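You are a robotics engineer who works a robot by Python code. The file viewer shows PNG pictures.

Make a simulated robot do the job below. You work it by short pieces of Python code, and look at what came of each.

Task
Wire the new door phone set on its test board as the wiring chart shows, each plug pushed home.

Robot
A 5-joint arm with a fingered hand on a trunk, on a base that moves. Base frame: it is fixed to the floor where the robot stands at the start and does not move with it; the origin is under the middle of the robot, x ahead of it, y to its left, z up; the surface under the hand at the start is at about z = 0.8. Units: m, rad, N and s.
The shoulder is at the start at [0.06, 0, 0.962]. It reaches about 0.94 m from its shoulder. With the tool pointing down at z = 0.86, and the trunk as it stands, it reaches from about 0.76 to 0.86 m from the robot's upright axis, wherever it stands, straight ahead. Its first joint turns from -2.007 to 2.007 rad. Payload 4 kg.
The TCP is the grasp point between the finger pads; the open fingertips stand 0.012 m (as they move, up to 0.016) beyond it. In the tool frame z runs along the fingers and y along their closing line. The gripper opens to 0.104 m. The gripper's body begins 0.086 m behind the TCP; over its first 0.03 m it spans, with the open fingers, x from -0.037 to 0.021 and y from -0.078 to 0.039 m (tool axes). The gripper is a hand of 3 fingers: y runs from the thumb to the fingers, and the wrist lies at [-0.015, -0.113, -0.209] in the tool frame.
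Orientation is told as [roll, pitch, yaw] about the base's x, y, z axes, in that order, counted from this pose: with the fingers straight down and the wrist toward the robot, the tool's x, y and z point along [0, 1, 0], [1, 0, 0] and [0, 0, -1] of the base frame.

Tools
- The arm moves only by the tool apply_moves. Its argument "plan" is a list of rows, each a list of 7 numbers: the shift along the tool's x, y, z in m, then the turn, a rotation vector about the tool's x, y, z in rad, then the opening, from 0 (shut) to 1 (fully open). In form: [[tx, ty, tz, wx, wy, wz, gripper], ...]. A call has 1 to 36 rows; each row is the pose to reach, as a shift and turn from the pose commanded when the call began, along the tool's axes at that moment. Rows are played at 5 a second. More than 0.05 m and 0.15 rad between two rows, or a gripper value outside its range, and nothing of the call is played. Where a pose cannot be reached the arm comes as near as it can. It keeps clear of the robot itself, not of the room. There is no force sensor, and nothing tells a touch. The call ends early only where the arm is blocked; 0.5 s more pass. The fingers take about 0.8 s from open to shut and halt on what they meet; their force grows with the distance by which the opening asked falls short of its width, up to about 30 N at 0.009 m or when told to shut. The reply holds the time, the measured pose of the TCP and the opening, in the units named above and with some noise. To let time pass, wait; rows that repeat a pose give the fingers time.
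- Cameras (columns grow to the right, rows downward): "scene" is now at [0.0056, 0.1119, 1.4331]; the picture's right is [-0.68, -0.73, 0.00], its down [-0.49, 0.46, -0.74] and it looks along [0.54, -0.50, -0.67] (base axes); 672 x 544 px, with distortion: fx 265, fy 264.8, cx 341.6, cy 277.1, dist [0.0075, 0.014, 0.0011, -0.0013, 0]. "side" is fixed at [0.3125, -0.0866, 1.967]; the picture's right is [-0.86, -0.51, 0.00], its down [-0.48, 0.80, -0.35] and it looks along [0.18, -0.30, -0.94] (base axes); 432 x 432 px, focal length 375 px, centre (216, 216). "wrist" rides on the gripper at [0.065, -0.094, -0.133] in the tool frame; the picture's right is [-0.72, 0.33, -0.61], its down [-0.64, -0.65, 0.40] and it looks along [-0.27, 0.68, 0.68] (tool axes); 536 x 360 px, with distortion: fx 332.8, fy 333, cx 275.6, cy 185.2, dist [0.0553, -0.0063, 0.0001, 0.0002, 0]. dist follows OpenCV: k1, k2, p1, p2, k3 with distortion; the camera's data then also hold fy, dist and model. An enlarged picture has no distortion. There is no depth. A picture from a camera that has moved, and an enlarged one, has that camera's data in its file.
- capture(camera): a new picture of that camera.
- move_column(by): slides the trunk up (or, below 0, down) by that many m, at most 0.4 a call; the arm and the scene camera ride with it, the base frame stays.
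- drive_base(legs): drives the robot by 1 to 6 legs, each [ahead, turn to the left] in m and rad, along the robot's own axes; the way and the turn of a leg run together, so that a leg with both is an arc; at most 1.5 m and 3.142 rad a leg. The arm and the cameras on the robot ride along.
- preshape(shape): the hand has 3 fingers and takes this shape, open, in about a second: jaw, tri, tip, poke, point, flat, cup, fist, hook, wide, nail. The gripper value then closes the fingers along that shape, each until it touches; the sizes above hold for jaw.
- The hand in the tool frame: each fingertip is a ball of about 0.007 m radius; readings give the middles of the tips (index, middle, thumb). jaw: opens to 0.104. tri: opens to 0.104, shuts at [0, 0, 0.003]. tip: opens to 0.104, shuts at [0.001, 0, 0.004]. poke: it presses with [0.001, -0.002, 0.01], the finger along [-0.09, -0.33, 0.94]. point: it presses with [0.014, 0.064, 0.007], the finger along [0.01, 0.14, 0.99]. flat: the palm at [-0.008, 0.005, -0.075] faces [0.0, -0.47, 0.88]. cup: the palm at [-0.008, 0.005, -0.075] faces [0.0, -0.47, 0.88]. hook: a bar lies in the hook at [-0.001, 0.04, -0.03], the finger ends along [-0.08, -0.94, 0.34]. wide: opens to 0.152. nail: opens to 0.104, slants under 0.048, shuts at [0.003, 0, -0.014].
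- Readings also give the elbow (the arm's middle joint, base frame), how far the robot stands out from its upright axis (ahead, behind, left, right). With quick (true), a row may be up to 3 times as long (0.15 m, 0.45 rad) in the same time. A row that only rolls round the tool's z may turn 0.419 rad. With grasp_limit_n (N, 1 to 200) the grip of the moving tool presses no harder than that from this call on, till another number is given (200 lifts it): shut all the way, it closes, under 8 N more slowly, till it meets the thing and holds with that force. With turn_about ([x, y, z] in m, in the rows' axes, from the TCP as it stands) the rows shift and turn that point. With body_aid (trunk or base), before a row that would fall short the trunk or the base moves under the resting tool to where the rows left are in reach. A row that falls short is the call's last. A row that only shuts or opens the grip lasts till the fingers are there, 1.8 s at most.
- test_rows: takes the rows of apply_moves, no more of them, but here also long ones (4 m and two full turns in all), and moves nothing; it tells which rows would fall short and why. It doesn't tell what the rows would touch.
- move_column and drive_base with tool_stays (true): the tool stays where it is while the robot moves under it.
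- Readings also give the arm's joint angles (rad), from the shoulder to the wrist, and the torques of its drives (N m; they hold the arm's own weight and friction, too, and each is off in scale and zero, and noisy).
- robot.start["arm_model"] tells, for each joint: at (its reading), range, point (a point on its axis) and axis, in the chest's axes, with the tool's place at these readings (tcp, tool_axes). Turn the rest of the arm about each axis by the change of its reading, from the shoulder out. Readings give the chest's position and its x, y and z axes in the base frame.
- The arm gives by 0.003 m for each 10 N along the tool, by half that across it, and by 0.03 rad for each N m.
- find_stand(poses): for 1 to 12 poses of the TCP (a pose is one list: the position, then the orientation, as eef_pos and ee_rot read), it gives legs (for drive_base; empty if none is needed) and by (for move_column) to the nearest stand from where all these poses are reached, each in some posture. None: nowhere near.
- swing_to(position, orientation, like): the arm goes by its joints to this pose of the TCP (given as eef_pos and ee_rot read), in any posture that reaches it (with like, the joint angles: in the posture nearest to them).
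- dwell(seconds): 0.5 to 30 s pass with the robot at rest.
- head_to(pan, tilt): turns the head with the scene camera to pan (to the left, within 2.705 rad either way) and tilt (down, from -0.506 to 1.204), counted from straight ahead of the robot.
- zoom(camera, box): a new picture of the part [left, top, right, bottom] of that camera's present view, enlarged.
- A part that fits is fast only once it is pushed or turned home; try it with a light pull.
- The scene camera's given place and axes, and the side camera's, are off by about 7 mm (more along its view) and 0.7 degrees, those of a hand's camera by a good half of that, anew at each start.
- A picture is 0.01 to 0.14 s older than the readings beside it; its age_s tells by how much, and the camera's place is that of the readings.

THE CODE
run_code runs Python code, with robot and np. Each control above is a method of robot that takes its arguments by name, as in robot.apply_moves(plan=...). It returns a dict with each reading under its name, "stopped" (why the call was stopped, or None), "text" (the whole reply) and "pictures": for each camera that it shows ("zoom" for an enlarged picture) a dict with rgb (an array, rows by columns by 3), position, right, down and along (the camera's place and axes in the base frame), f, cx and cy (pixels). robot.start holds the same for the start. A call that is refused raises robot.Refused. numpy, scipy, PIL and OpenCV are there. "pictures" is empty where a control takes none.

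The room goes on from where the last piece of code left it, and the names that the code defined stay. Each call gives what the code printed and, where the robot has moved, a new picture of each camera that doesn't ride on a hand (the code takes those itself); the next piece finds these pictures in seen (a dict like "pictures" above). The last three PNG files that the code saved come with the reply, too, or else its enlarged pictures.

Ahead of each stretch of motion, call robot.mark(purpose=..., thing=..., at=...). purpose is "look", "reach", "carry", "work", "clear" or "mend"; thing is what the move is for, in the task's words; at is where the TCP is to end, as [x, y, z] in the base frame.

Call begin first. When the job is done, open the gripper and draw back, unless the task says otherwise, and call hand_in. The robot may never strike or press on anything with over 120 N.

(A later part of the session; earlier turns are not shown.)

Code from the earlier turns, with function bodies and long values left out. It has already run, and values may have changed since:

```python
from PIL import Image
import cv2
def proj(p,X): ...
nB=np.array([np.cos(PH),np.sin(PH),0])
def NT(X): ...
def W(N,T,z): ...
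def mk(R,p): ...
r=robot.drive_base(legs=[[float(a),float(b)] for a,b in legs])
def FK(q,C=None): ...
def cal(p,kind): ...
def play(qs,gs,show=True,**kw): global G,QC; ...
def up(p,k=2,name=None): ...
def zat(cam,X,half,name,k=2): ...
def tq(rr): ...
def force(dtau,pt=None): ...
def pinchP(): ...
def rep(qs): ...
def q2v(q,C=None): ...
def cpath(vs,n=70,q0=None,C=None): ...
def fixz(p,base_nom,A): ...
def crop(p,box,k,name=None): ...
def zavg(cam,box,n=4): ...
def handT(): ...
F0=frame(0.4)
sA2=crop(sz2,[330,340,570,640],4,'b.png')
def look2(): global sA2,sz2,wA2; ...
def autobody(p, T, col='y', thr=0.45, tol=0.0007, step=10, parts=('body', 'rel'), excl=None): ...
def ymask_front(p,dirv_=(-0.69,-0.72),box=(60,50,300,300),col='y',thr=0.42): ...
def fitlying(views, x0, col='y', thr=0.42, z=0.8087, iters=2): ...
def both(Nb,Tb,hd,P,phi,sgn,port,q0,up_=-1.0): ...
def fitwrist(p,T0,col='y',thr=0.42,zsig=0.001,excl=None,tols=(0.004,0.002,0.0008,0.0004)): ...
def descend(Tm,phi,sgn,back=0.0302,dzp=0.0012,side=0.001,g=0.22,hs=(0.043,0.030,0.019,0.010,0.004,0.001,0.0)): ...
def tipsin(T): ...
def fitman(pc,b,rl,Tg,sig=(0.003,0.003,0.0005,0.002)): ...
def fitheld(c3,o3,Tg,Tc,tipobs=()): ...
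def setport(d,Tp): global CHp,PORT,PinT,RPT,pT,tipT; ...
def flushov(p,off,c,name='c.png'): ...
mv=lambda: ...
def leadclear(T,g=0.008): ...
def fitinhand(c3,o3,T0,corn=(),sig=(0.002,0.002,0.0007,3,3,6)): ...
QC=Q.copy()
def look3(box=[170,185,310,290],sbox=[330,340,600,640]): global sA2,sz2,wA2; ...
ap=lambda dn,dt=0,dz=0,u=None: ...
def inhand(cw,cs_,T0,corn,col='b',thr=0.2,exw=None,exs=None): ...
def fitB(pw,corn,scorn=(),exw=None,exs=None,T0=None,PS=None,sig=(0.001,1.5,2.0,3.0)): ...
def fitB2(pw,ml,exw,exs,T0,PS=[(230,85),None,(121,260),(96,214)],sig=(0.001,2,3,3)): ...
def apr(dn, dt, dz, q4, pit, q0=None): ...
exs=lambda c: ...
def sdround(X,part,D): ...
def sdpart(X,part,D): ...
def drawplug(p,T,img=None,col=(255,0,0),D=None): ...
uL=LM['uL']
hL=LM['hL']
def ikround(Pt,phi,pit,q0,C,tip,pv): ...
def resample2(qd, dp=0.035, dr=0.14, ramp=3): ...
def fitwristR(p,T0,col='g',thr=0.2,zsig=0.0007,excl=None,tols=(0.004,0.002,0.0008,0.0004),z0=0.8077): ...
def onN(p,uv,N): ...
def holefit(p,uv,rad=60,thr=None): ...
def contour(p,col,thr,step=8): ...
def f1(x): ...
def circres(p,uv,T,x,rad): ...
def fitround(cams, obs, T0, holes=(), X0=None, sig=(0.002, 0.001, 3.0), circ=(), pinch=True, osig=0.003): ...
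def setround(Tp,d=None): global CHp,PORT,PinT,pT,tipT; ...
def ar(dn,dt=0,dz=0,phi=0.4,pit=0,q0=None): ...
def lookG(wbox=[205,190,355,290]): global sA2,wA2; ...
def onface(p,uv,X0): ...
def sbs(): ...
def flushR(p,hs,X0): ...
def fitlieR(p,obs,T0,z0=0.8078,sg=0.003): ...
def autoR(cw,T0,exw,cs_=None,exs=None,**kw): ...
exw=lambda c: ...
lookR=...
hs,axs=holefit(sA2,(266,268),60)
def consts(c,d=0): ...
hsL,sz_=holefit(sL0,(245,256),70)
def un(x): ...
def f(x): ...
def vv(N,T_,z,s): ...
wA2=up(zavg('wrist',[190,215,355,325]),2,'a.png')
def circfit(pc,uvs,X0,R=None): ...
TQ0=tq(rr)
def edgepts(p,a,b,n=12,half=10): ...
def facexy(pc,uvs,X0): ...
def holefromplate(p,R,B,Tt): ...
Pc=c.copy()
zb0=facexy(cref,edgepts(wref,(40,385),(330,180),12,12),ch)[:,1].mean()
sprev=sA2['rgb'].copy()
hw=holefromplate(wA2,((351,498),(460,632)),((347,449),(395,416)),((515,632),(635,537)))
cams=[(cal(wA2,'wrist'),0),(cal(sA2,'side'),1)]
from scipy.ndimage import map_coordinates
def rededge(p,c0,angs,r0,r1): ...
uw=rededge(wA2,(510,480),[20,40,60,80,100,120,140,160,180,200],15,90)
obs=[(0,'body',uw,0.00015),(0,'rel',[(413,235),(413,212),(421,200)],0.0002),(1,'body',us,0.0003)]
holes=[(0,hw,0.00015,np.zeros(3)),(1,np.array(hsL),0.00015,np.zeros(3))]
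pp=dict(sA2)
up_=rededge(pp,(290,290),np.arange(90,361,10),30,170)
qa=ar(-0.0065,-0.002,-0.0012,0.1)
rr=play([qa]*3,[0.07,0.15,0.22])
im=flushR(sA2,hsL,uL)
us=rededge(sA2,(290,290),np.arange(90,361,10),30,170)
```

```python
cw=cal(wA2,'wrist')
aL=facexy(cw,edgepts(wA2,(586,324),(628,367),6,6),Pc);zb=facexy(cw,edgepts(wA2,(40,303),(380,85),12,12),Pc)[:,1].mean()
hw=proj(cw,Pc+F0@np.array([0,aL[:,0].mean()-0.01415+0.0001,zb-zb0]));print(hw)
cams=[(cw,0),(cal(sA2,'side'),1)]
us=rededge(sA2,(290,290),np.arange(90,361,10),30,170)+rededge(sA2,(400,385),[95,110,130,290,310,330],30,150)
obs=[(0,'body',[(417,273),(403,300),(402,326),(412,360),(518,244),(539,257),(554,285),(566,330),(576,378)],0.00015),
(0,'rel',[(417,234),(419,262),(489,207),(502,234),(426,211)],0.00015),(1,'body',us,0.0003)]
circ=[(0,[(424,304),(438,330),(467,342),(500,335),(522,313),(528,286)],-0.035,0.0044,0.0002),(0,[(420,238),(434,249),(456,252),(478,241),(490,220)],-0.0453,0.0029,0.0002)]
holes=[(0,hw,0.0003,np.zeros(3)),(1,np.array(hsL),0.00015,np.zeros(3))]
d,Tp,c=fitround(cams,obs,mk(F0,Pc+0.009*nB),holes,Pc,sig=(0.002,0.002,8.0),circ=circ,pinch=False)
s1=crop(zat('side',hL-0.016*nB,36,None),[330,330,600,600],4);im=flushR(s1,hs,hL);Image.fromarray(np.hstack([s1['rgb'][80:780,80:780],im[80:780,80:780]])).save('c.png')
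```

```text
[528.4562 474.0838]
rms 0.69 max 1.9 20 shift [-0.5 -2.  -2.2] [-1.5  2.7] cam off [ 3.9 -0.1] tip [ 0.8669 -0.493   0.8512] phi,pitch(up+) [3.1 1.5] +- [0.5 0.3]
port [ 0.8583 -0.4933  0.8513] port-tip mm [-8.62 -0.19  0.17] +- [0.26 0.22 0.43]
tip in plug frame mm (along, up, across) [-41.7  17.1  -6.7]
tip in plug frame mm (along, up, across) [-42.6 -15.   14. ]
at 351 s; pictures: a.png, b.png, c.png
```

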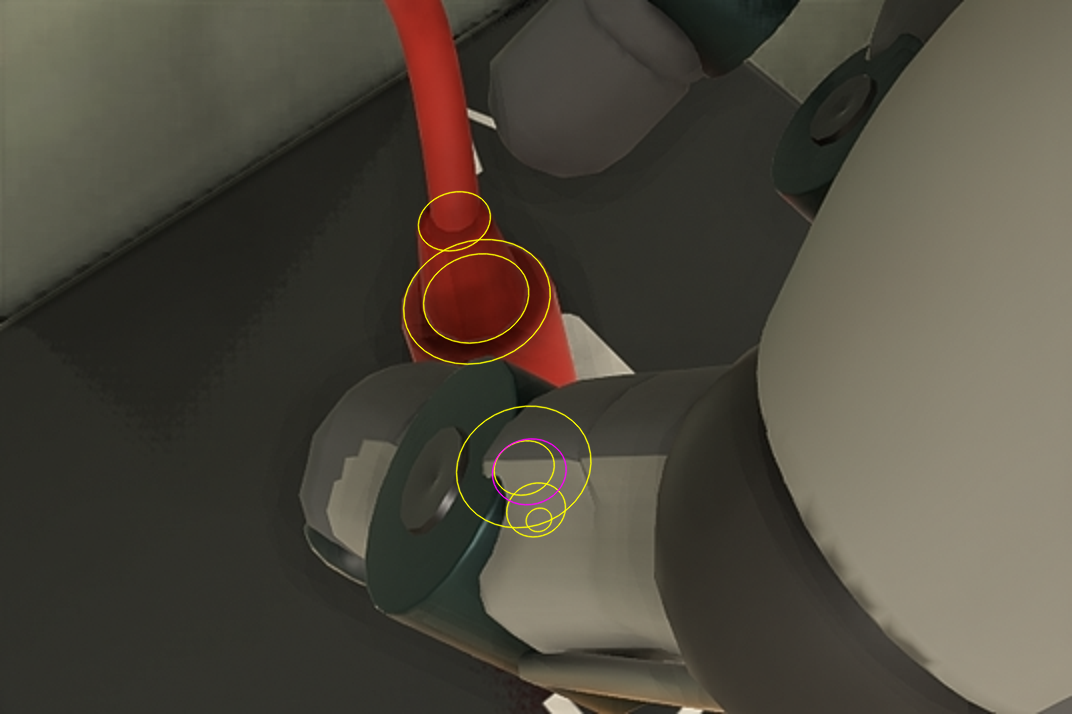

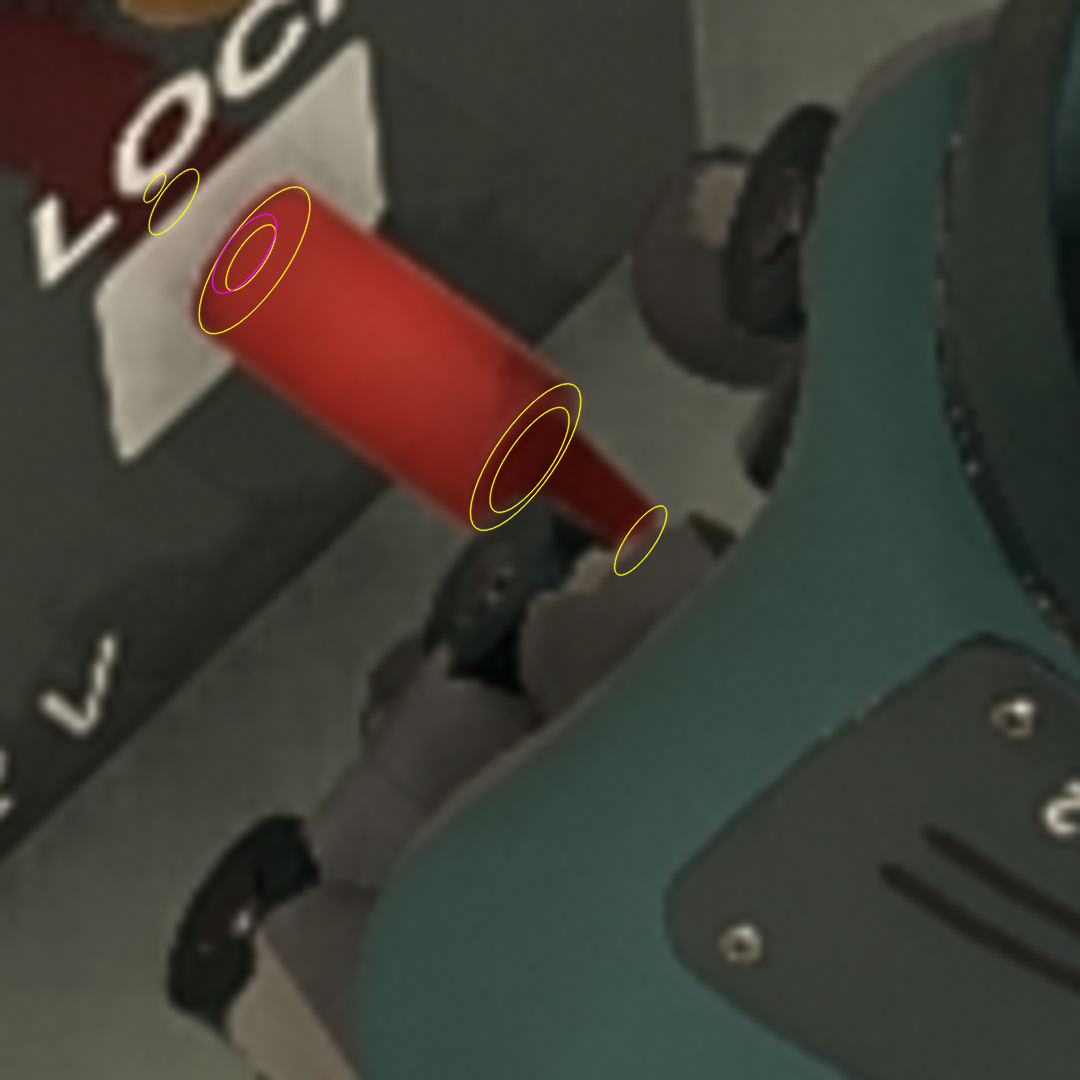

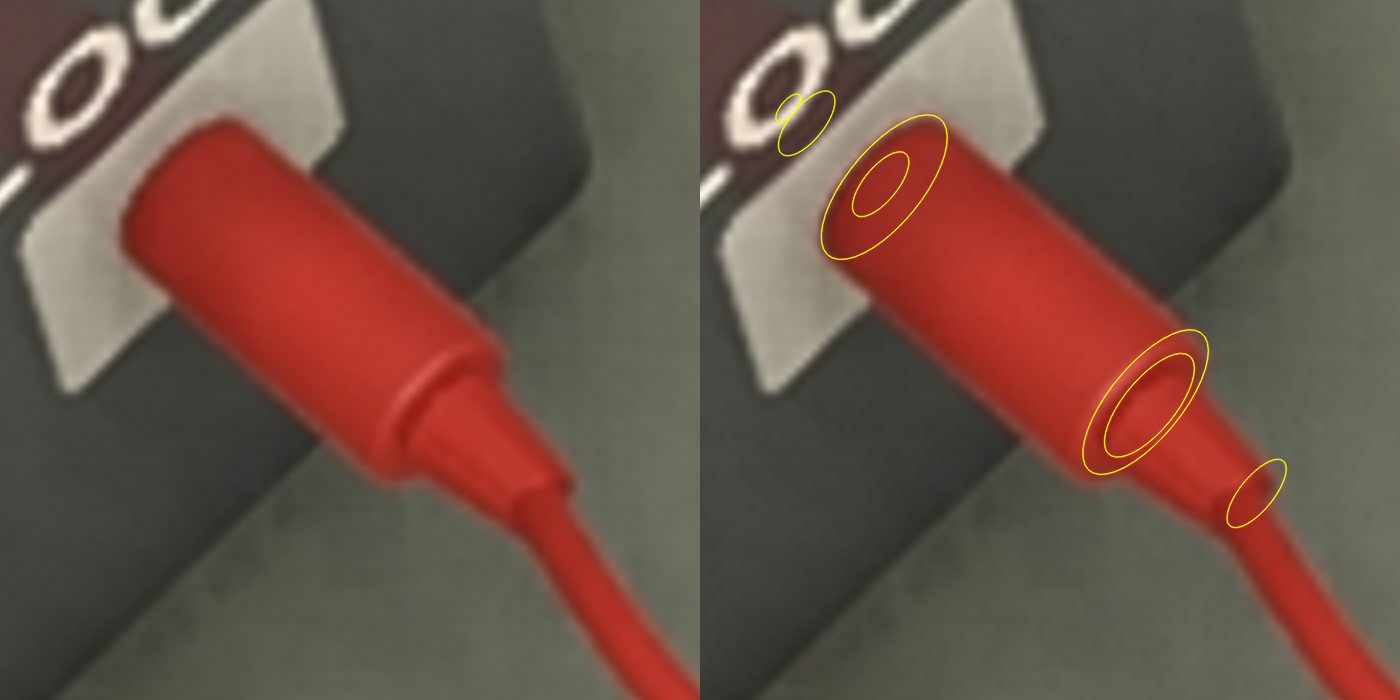

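```python
robot.mark(purpose='mend',thing='press red plug square and home in the LOCK unit port',at=list(map(float,pinchP()+0.004*nB)))
qa=ar(-0.0063,-0.003,-0.003,0.1);qb=ar(-0.006,-0.004,-0.0045,0.1)
rr=play([qa,qb,qb,qb,qb],[0.19,0.14,0.09,0.04,0.0],grasp_limit_n=8)
rr=play([ar(-0.005,-0.003,-0.0037,0.1),ar(-0.003,-0.0022,-0.003,0.1),ar(-0.0005,-0.002,-0.0026,0.1),ar(0.002,-0.002,-0.0023,0.1),ar(0.0045,-0.002,-0.002,0.1),ar(0.006,-0.002,-0.0018,0.1)],0.0,grasp_limit_n=13)
print(r['fingertips'],force(tq(rr)-TQ0))
lookR([190,215,355,325],[330,330,600,600]);WP=wA2
im=flushR(sA2,hsL,uL)
Image.fromarray(np.hstack([sprev[80:680,80:680],sA2['rgb'][80:680,80:680],im[80:680,80:680]])).save('b.png')
us=rededge(sA2,(290,290),np.arange(90,361,10),30,170)
print(np.round([np.hypot(a[0]-290,a[1]-290)-np.hypot(b[0]-290,b[1]-290) for a,b in zip(us,up_)],1))
```

```text
t 352.7 stopped None NT [ 0.8234 -0.4925  0.8521] w 0.0062 tips [[0.0006, 0.0079, 0.0038], [-0.0096, -0.002, -0.053], [-0.0001, -0.0097, 0.0021]] q [ 1.175  0.988  1.026  0.503 -1.679] tq [ -0.17 -20.33  -5.84  -0.53  -0.18] chest z 1.0123 
 q err [ 0.0009 -0.0003  0.0061 -0.0034  0.0032]
t 354.1 stopped None NT [ 0.8269 -0.492   0.8537] w 0.0053 tips [[0.0031, 0.0073, 0.0043], [-0.0094, -0.0025, -0.0593], [0.0034, -0.0095, 0.0013]] q [ 1.175  1.016  0.965  0.546 -1.677] tq [  5.03 -22.62 -12.04  -3.83  -0.86] chest z 1.0115 
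 q err [-0.0018 -0.018   0.0402 -0.0105  0.0086]
[[0.0031, 0.0073, 0.0043], [-0.0094, -0.0025, -0.0593], [0.0034, -0.0095, 0.0013]] [-19.2195   0.635    0.8592]
[-7.  -5.4 -5.  -4.8 -4.4 -3.4 -2.6 -3.8 -3.4 -3.  -1.2 -1.4 -1.2 -0.6  0.  -0.2  0.   1.4  2.2  3.6  3.4  3.4  4.4  5.   7.   8.  10.4  9.6]
at 354 s; pictures: scene, side, a.png, b.png
```

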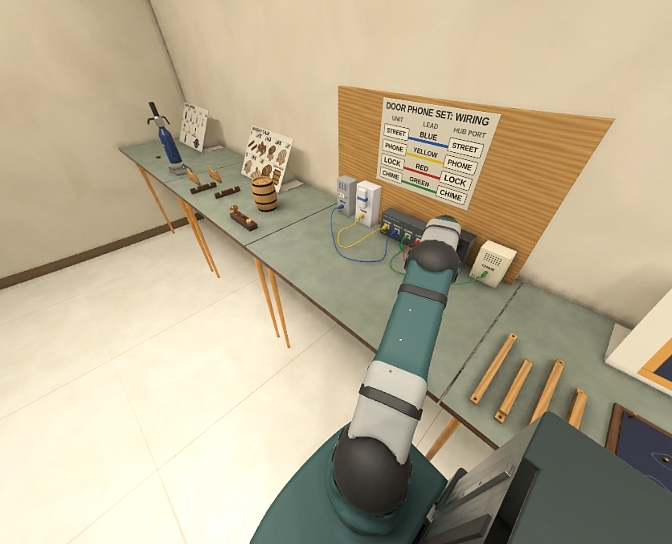

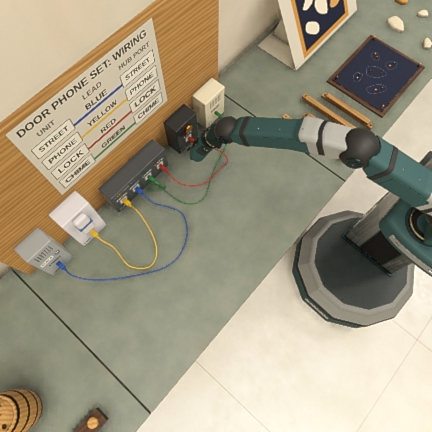

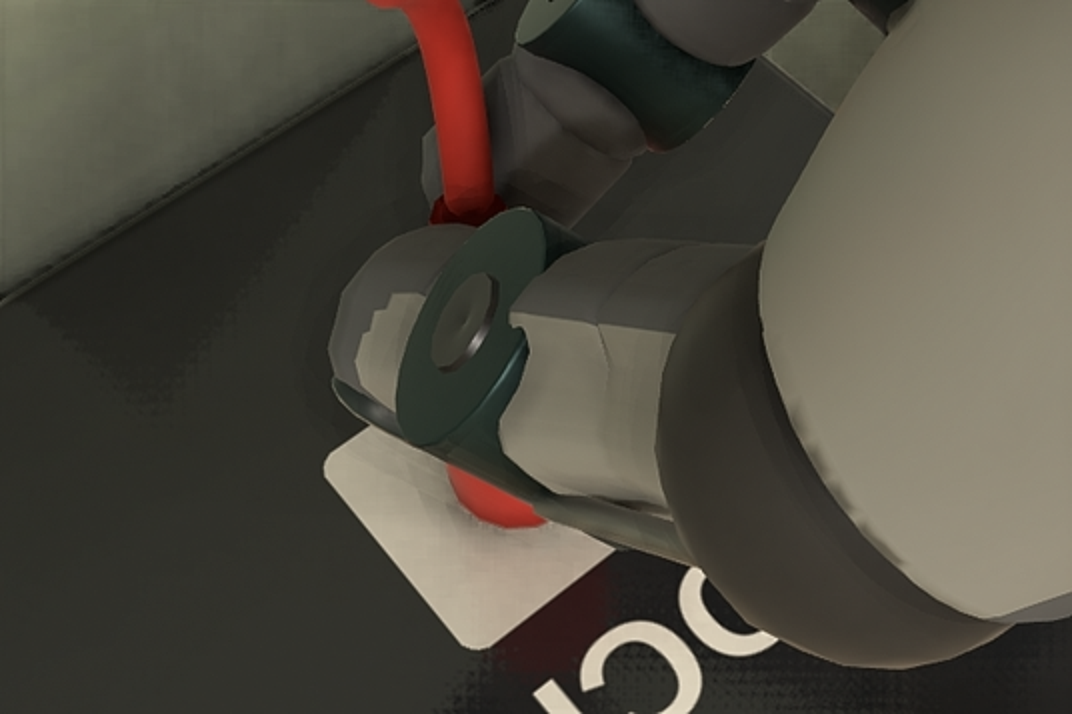

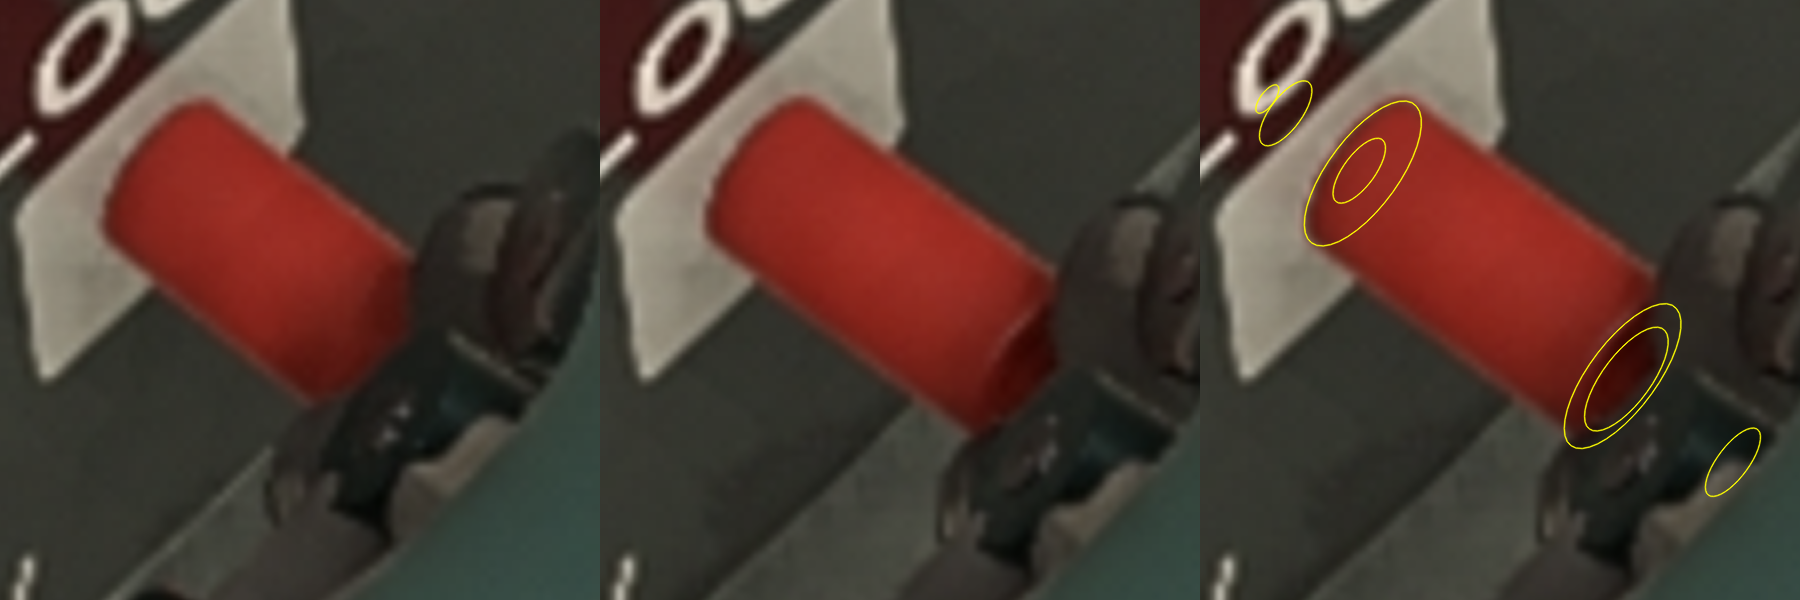

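```python
robot.mark(purpose='clear',thing='let go of red plug in the LOCK unit port',at=list(map(float,pinchP()-0.01*nB)))
rr=play([ar(0.003,-0.0016,-0.002,0.1),ar(-0.0005,-0.0016,-0.0024,0.1),ar(-0.003,-0.0018,-0.0027,0.1),ar(-0.004,-0.0018,-0.0028,0.1),ar(-0.0045,-0.0018,-0.0028,0.1)],[0,0,0.06,0.14,0.22],grasp_limit_n=8)
print(r['fingertips'],force(tq(rr)-TQ0))
lookR([190,215,355,325],[330,330,600,600]);WP=wA2
im=flushR(sA2,hsL,uL)
Image.fromarray(np.hstack([sprev[80:680,80:680],sA2['rgb'][80:680,80:680],im[80:680,80:680]])).save('b.png')
us=rededge(sA2,(290,290),np.arange(90,361,10),30,170)
print(np.round([np.hypot(a[0]-290,a[1]-290)-np.hypot(b[0]-290,b[1]-290) for a,b in zip(us,up_)],1))
wv=up(zavg('wrist',[0,0,536,360],1),2,'c.png')
```

```text
t 355.4 stopped None NT [ 0.8246 -0.4933  0.8531] w 0.0241 tips [[-0.0003, 0.0191, 0.0036], [-0.0083, -0.0039, -0.0484], [0.0003, -0.019, 0.0031]] q [ 1.175  0.993  1.011  0.513 -1.679] tq [ -0.43 -20.12  -5.79  -0.53  -0.28] chest z 1.0115 
 q err [ 0.0029 -0.001   0.007  -0.0031  0.0008]
[[-0.0003, 0.0191, 0.0036], [-0.0083, -0.0039, -0.0484], [0.0003, -0.019, 0.0031]] [-0.5112 -0.8838  1.7067]
[-2.6 -1.4 -1.4 -1.4 -2.4 -2.  -1.8 -2.2 -2.  -1.2  0.2 -0.2  0.   0.4  0.6 -0.2 -0.4  1.   1.4  1.6  1.6  1.2  1.6  2.   2.6  4.2  4.8  3.6]
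at 355 s; pictures: scene, side, a.png, b.png, c.png
```

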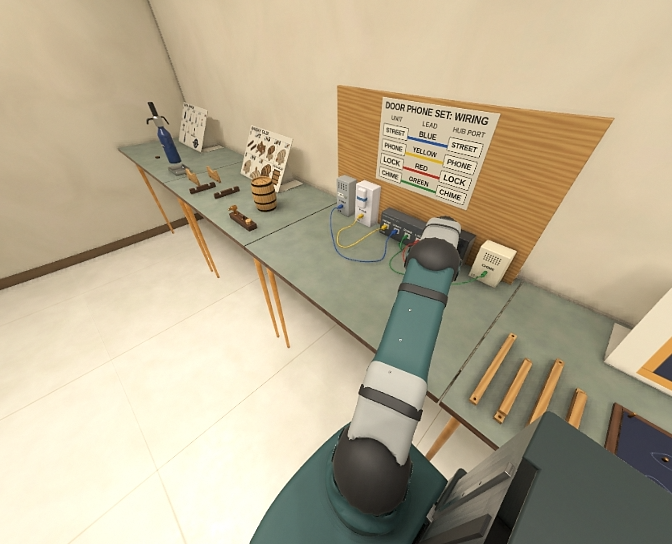

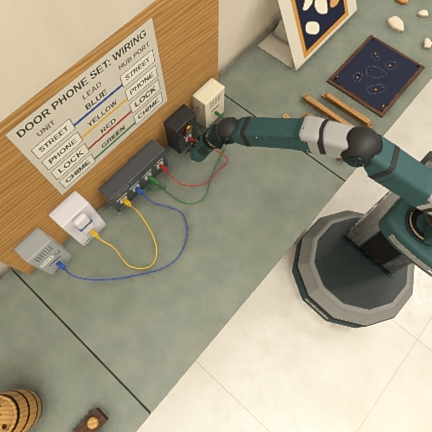

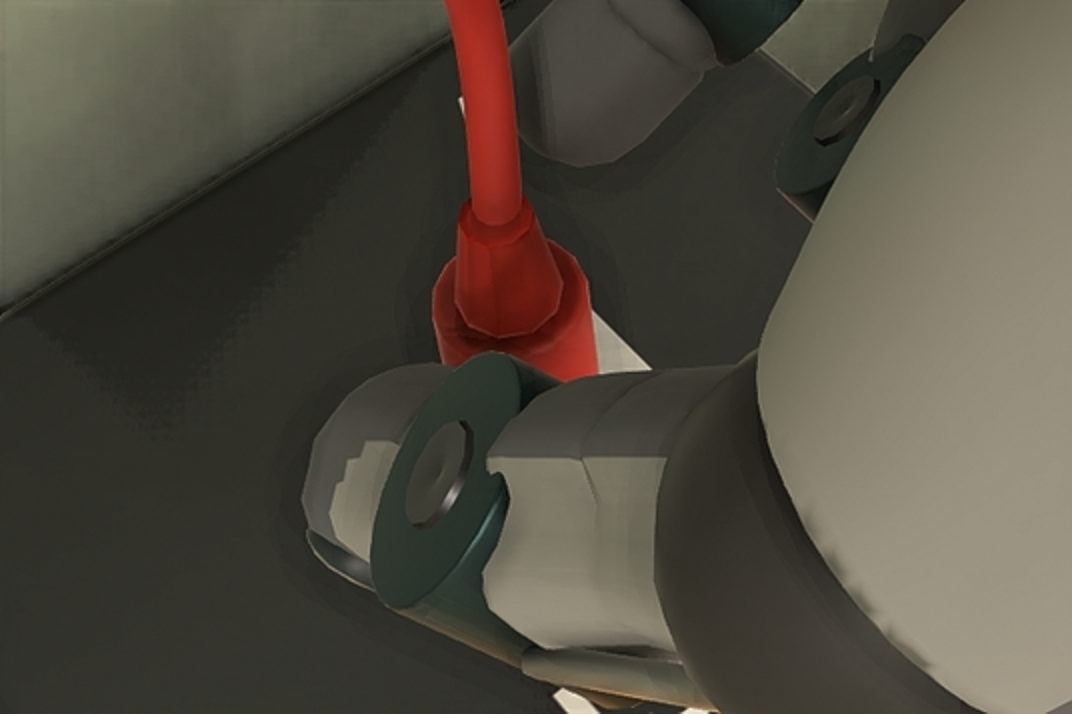

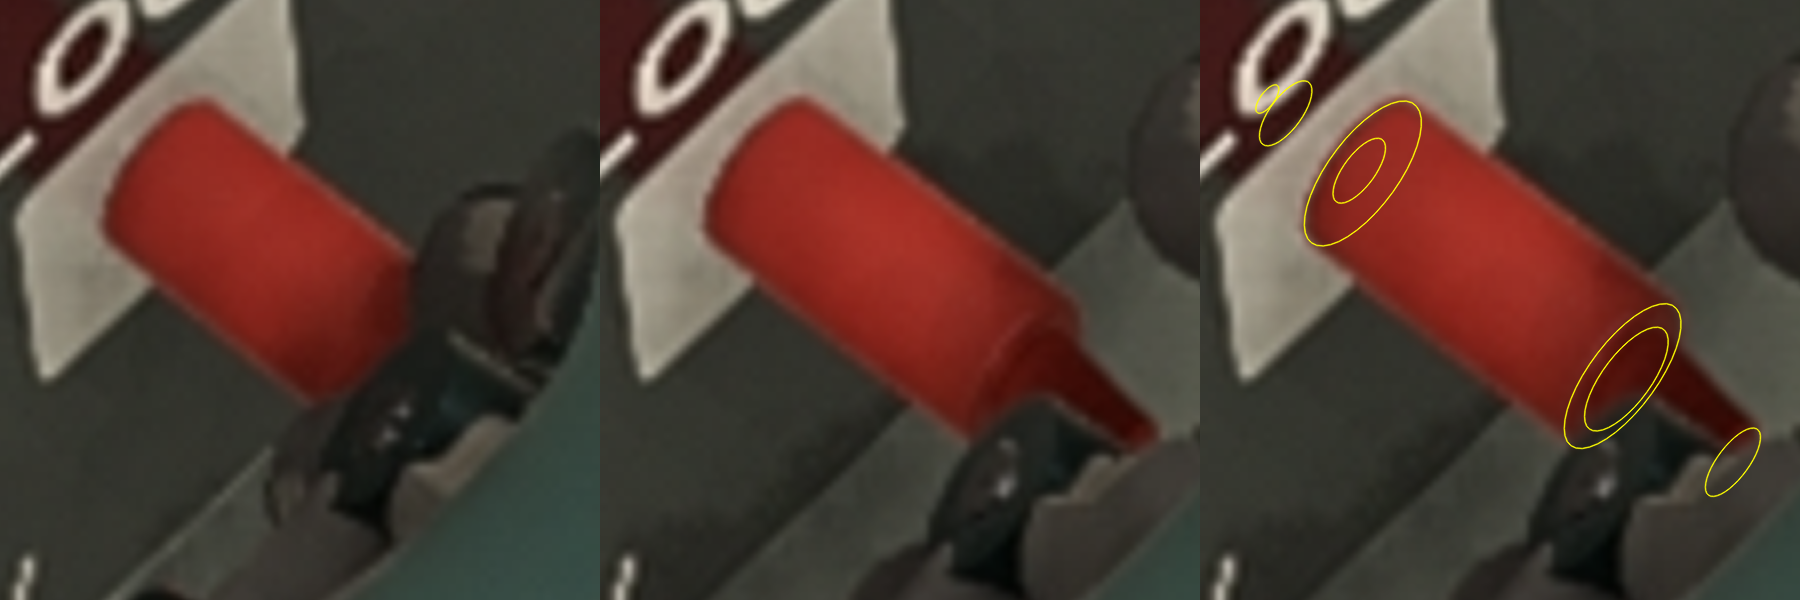

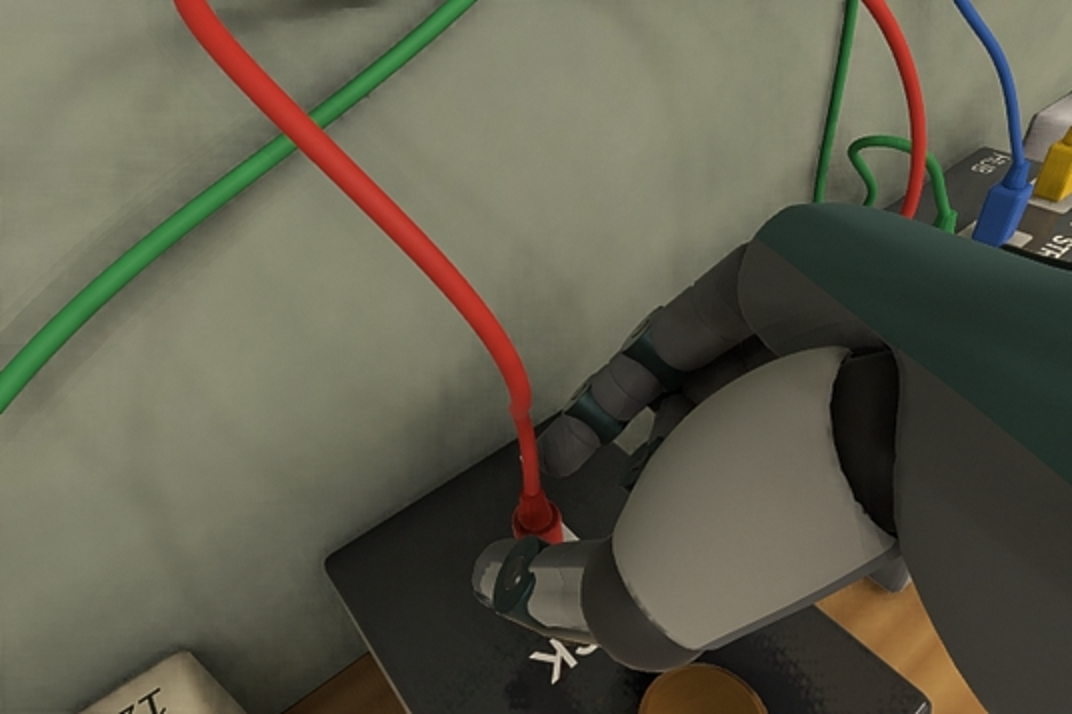

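```python
T=FK(QC);v0=q2v(QC);zt=T[:3,2]
v1=v0.copy();v1[:3]-=0.02*zt
v2=v0.copy();v2[:3]-=0.06*zt
v3=v0.copy();v3[:3]=W(0.72,-0.475,0.955);v3[3]-=0.05
ve=v0.copy();ve[:3]=W(0.62,-0.52,1.02);ve[3]-=0.15
robot.mark(purpose='clear',thing='draw the hand back from the wired test board',at=list(map(float,ve[:3])))
qd=cpath([v1,v2,v3,ve],80);qs=resample2(qd,0.03,0.12,4);rep(qs);print(np.array(qs)[::3].round(2))
ds=np.array([np.linalg.norm(FK(q)[:3,3]-T[:3,3]) for q in qs]);gs=np.clip(0.22+(ds-0.04)/0.15*0.78,0.22,1.0);print(ds.round(3),gs.round(2))
rr=play(qs,[float(g) for g in gs])
for nm,X in (('a.png',W(0.80,-0.02,0.84)),('b.png',W(0.80,-0.28,0.84)),('c.png',W(0.80,-0.55,0.84))): zat('side',X,42,nm)
```

```text
13 rows; min table 0.0397 min board 0.0262
[[0.819, -0.488, 0.859], [0.775, -0.468, 0.898], [0.716, -0.474, 0.958], [0.65, -0.499, 1.005], [0.617, -0.519, 1.022], [0.617, -0.519, 1.022]]
[[ 1.17  0.97  1.03  0.51 -1.68]
 [ 1.12  0.8   1.23  0.48 -1.68]
 [ 1.09  0.54  1.52  0.4  -1.68]
 [ 1.09  0.27  1.81  0.32 -1.68]
 [ 1.09  0.14  1.95  0.27 -1.68]]
[0.007 0.021 0.042 0.07  0.097 0.124 0.151 0.178 0.204 0.23  0.249 0.262 0.268] [0.22 0.22 0.23 0.37 0.51 0.66 0.8  0.94 1.   1.   1.   1.   1.  ]
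t 358.5 stopped None NT [ 0.6176 -0.5179  1.0217] w 0.098 tips [[0.0004, 0.0583, 0.0019], [-0.0094, -0.0045, -0.0465], [0.0001, -0.0596, 0.002]] q [ 1.093  0.138  1.955  0.278 -1.679] tq [ 0.36 -9.83 -6.6  -0.58 -0.24] chest z 1.0115 
 q err [ 0.0012 -0.0001  0.0023  0.0048  0.0008]
at 358 s; pictures: scene, side, a.png, b.png, c.png
```

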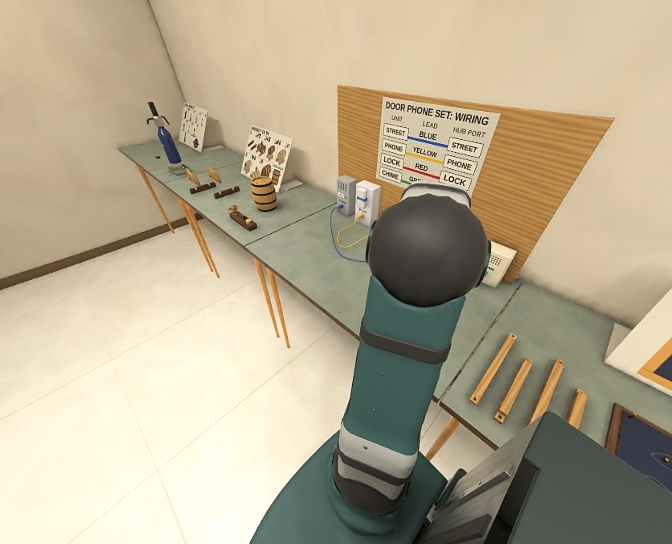

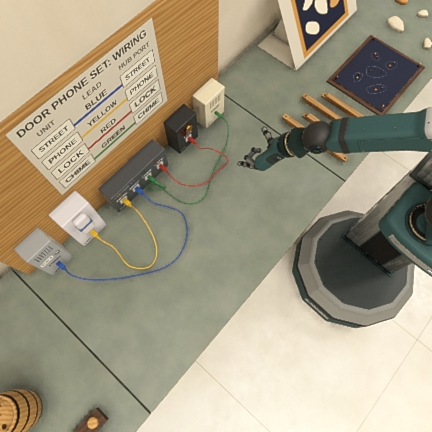

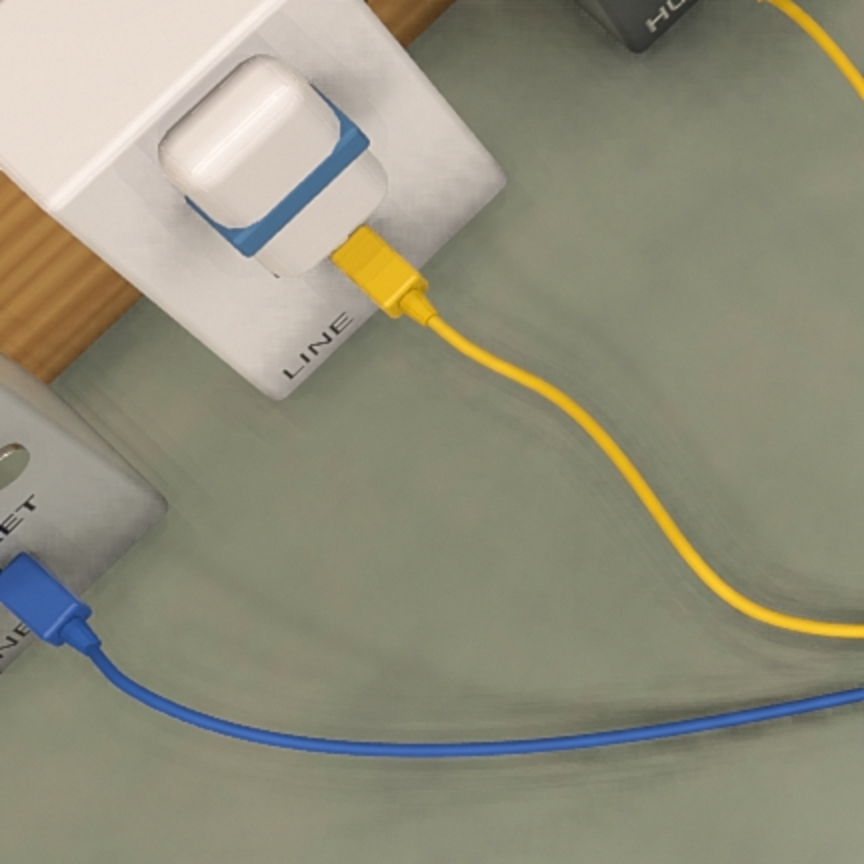

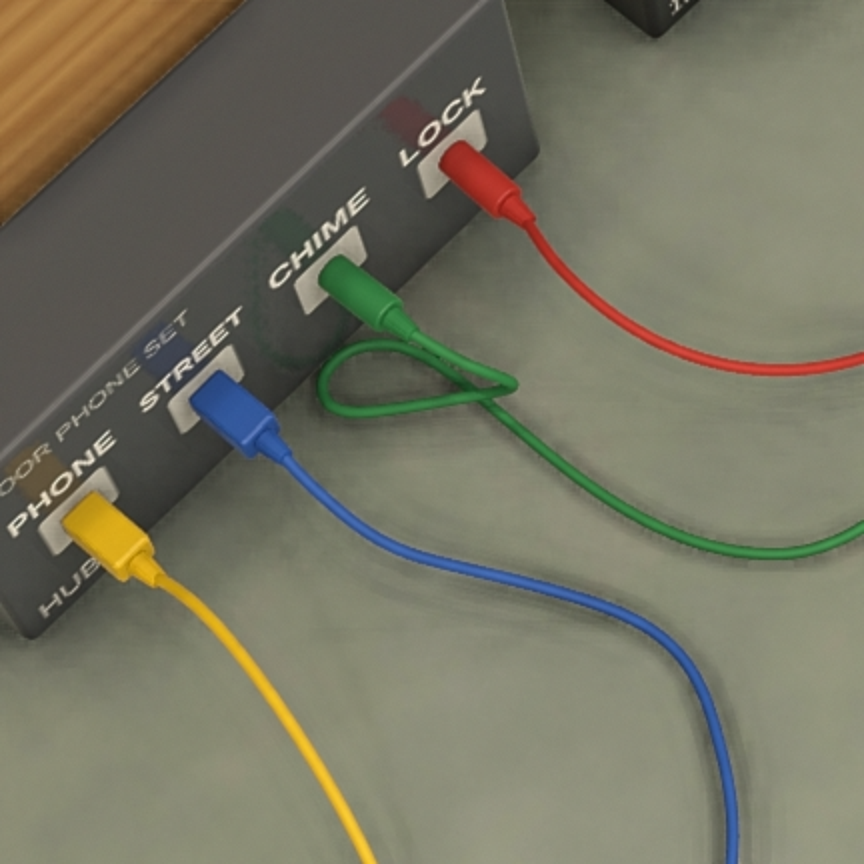

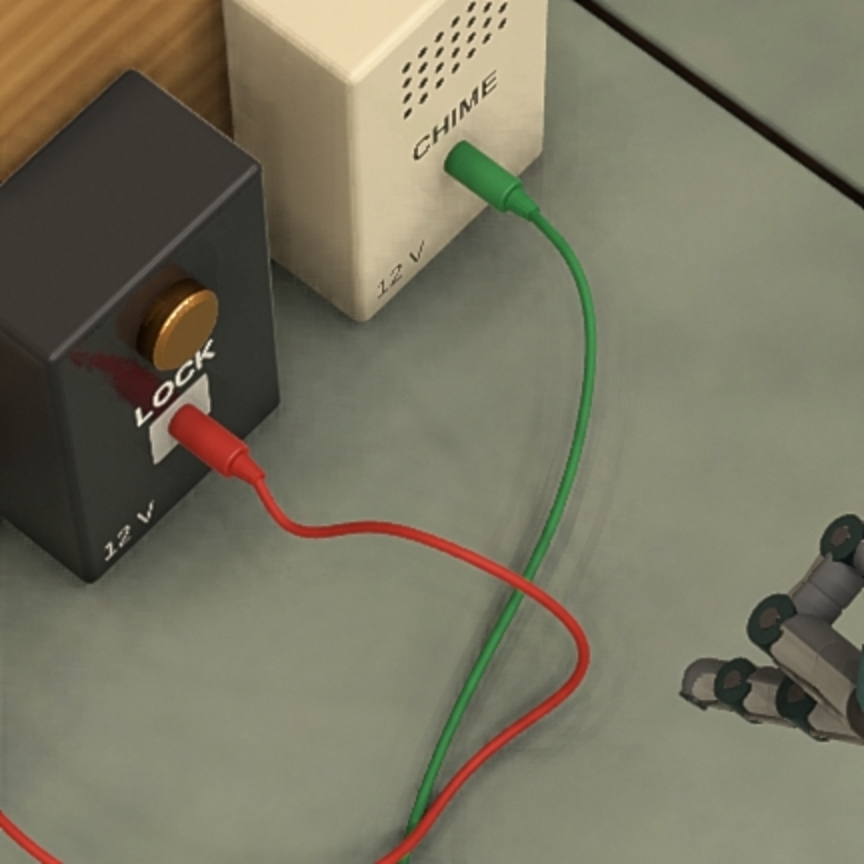

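```python
ports={k:globals()[k] for k in ('uS','uP','hP','hS','hC','hL','uL','uC') if k in globals()}
print({k:NT(v).round(3).tolist() for k,v in ports.items()})
tiles=[]
for k,X in ports.items():
    p=zat('side',X-0.016*nB,36,None);c_=proj(cal(p,'side'),X-0.014*nB).astype(int)
    tiles.append(cv2.resize(p['rgb'][c_[1]-100:c_[1]+100,c_[0]-100:c_[0]+100],(450,450),interpolation=cv2.INTER_CUBIC))
while len(tiles)<8: tiles.append(np.zeros((450,450,3),np.uint8))
Image.fromarray(np.vstack([np.hstack(tiles[:4]),np.hstack(tiles[4:8])])).save('a.png')
up(zavg('scene',[305,165,417,256]),2,'b.png')
up(zavg('side',[0,10,240,250]),2,'c.png');
```

```text
{'hC': [0.899, -0.129, 0.853], 'hL': [0.859, -0.35, 0.852], 'uL': [0.861, -0.49, 0.851], 'uC': [0.863, -0.631, 0.851]}
at 358 s; pictures: a.png, b.png, c.png
```

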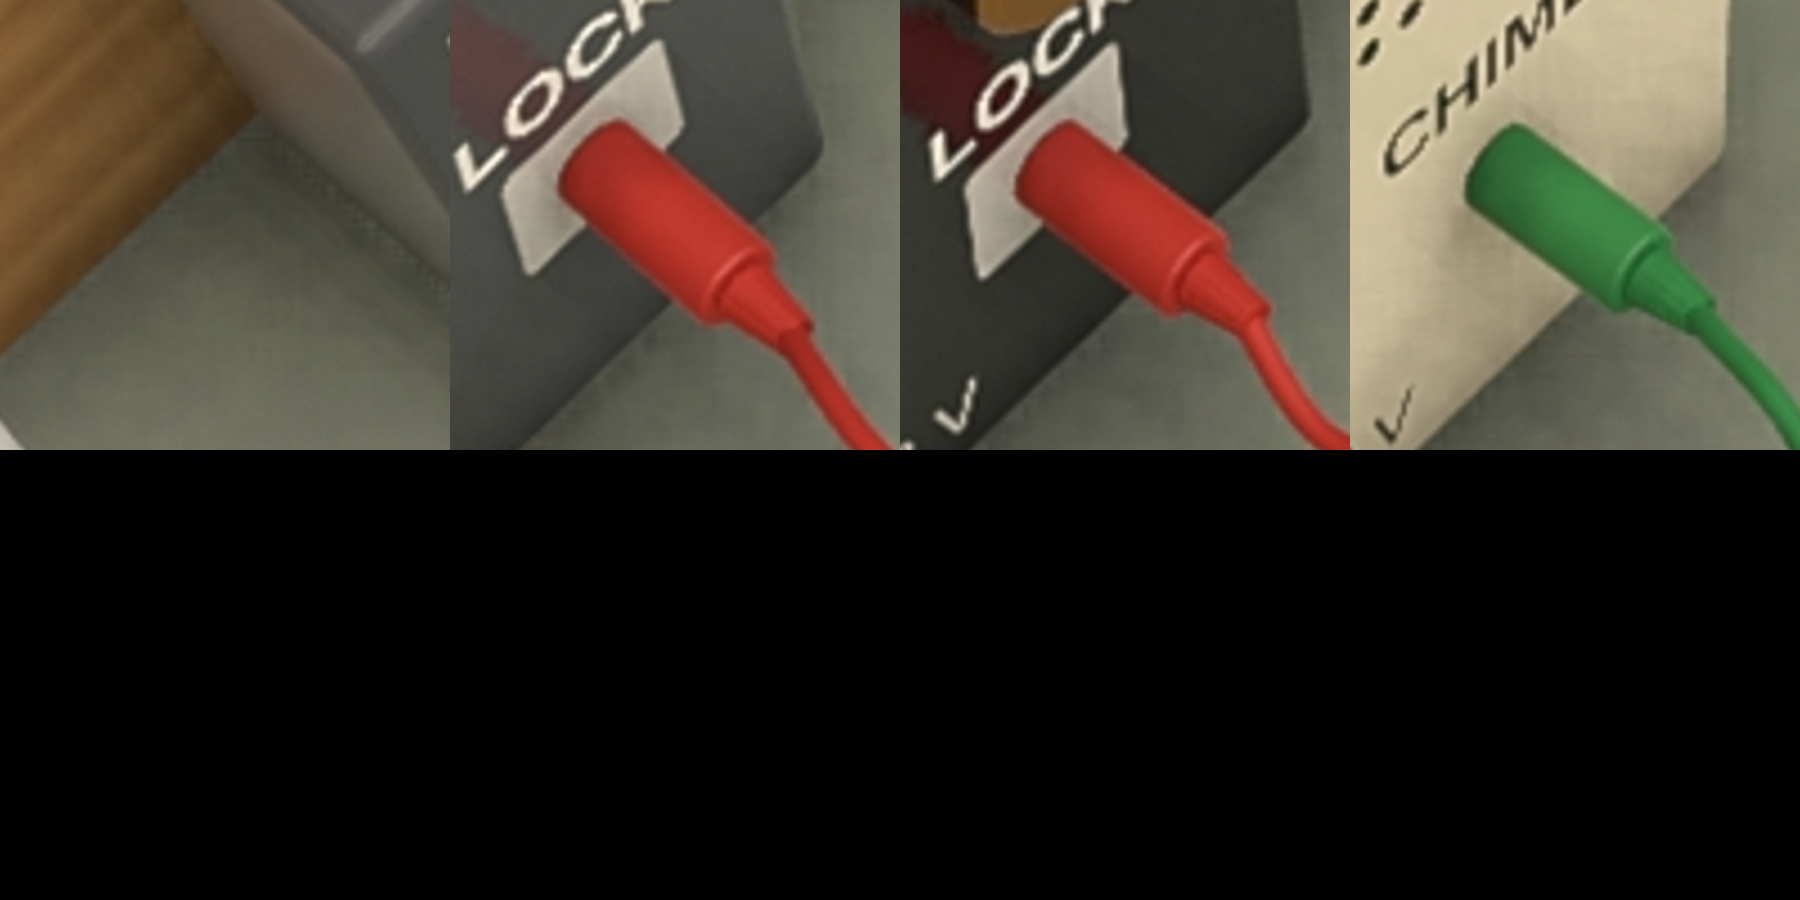

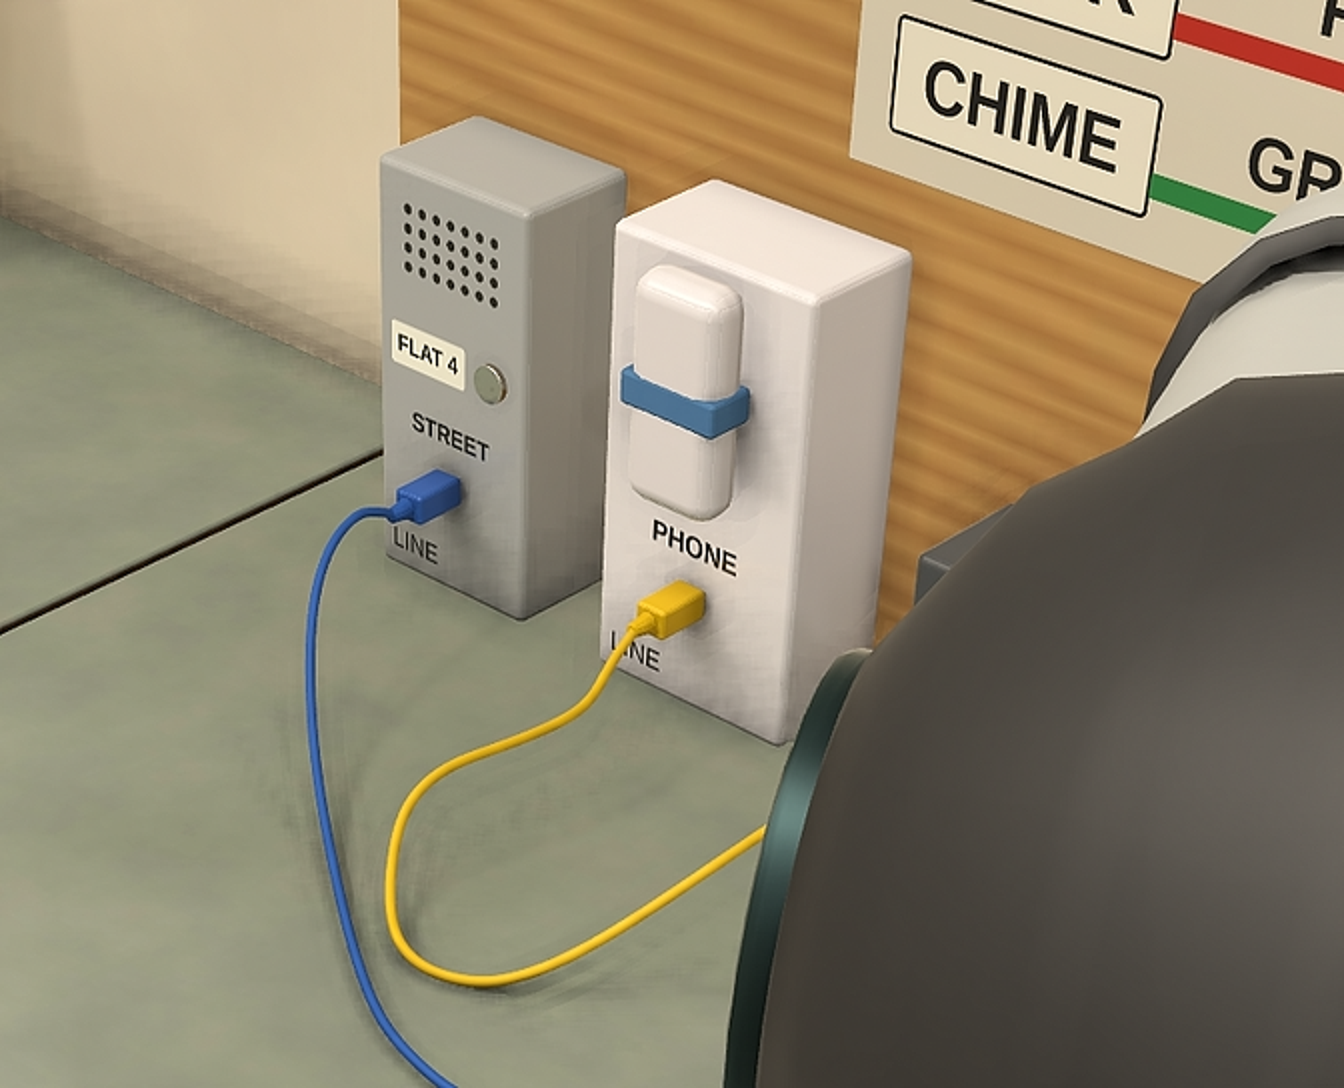

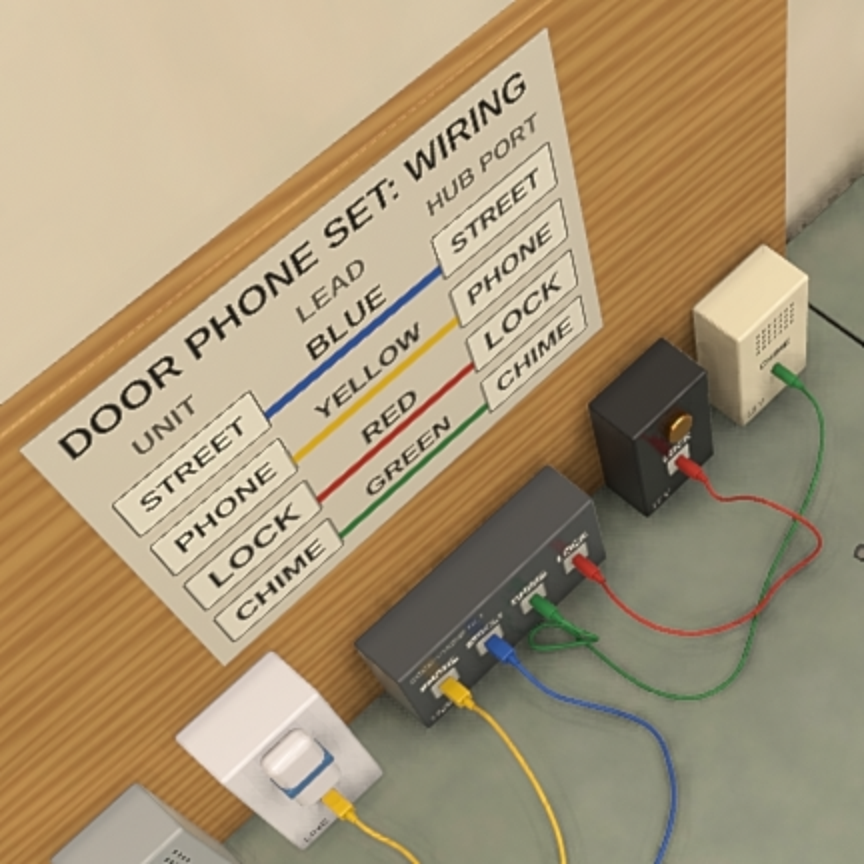

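```python
def tile(cam,box,cx,cy,h):
    p=zavg(cam,box,3);H,Wd=p['rgb'].shape[:2];k=Wd/(box[2]-box[0]);x=int((cx-box[0])*k);y=int((cy-box[1])*k);hh=int(h*k)
    return cv2.resize(p['rgb'][y-hh:y+hh,x-hh:x+hh],(500,500),interpolation=cv2.INTER_CUBIC)
ts=[tile('side',[x-36,y-36,x+36,y+36],x,y,9) for x,y in ((126,202),(138,189),(151,179),(61,264))]
ts+=[tile('scene',[305,165,417,256],341,206,8),tile('scene',[305,165,417,256],361,215,8)]
Image.fromarray(np.vstack([np.hstack(ts[:3]),np.hstack(ts[3:])])).save('a.png')
```

```text
at 358 s; pictures: a.png
```

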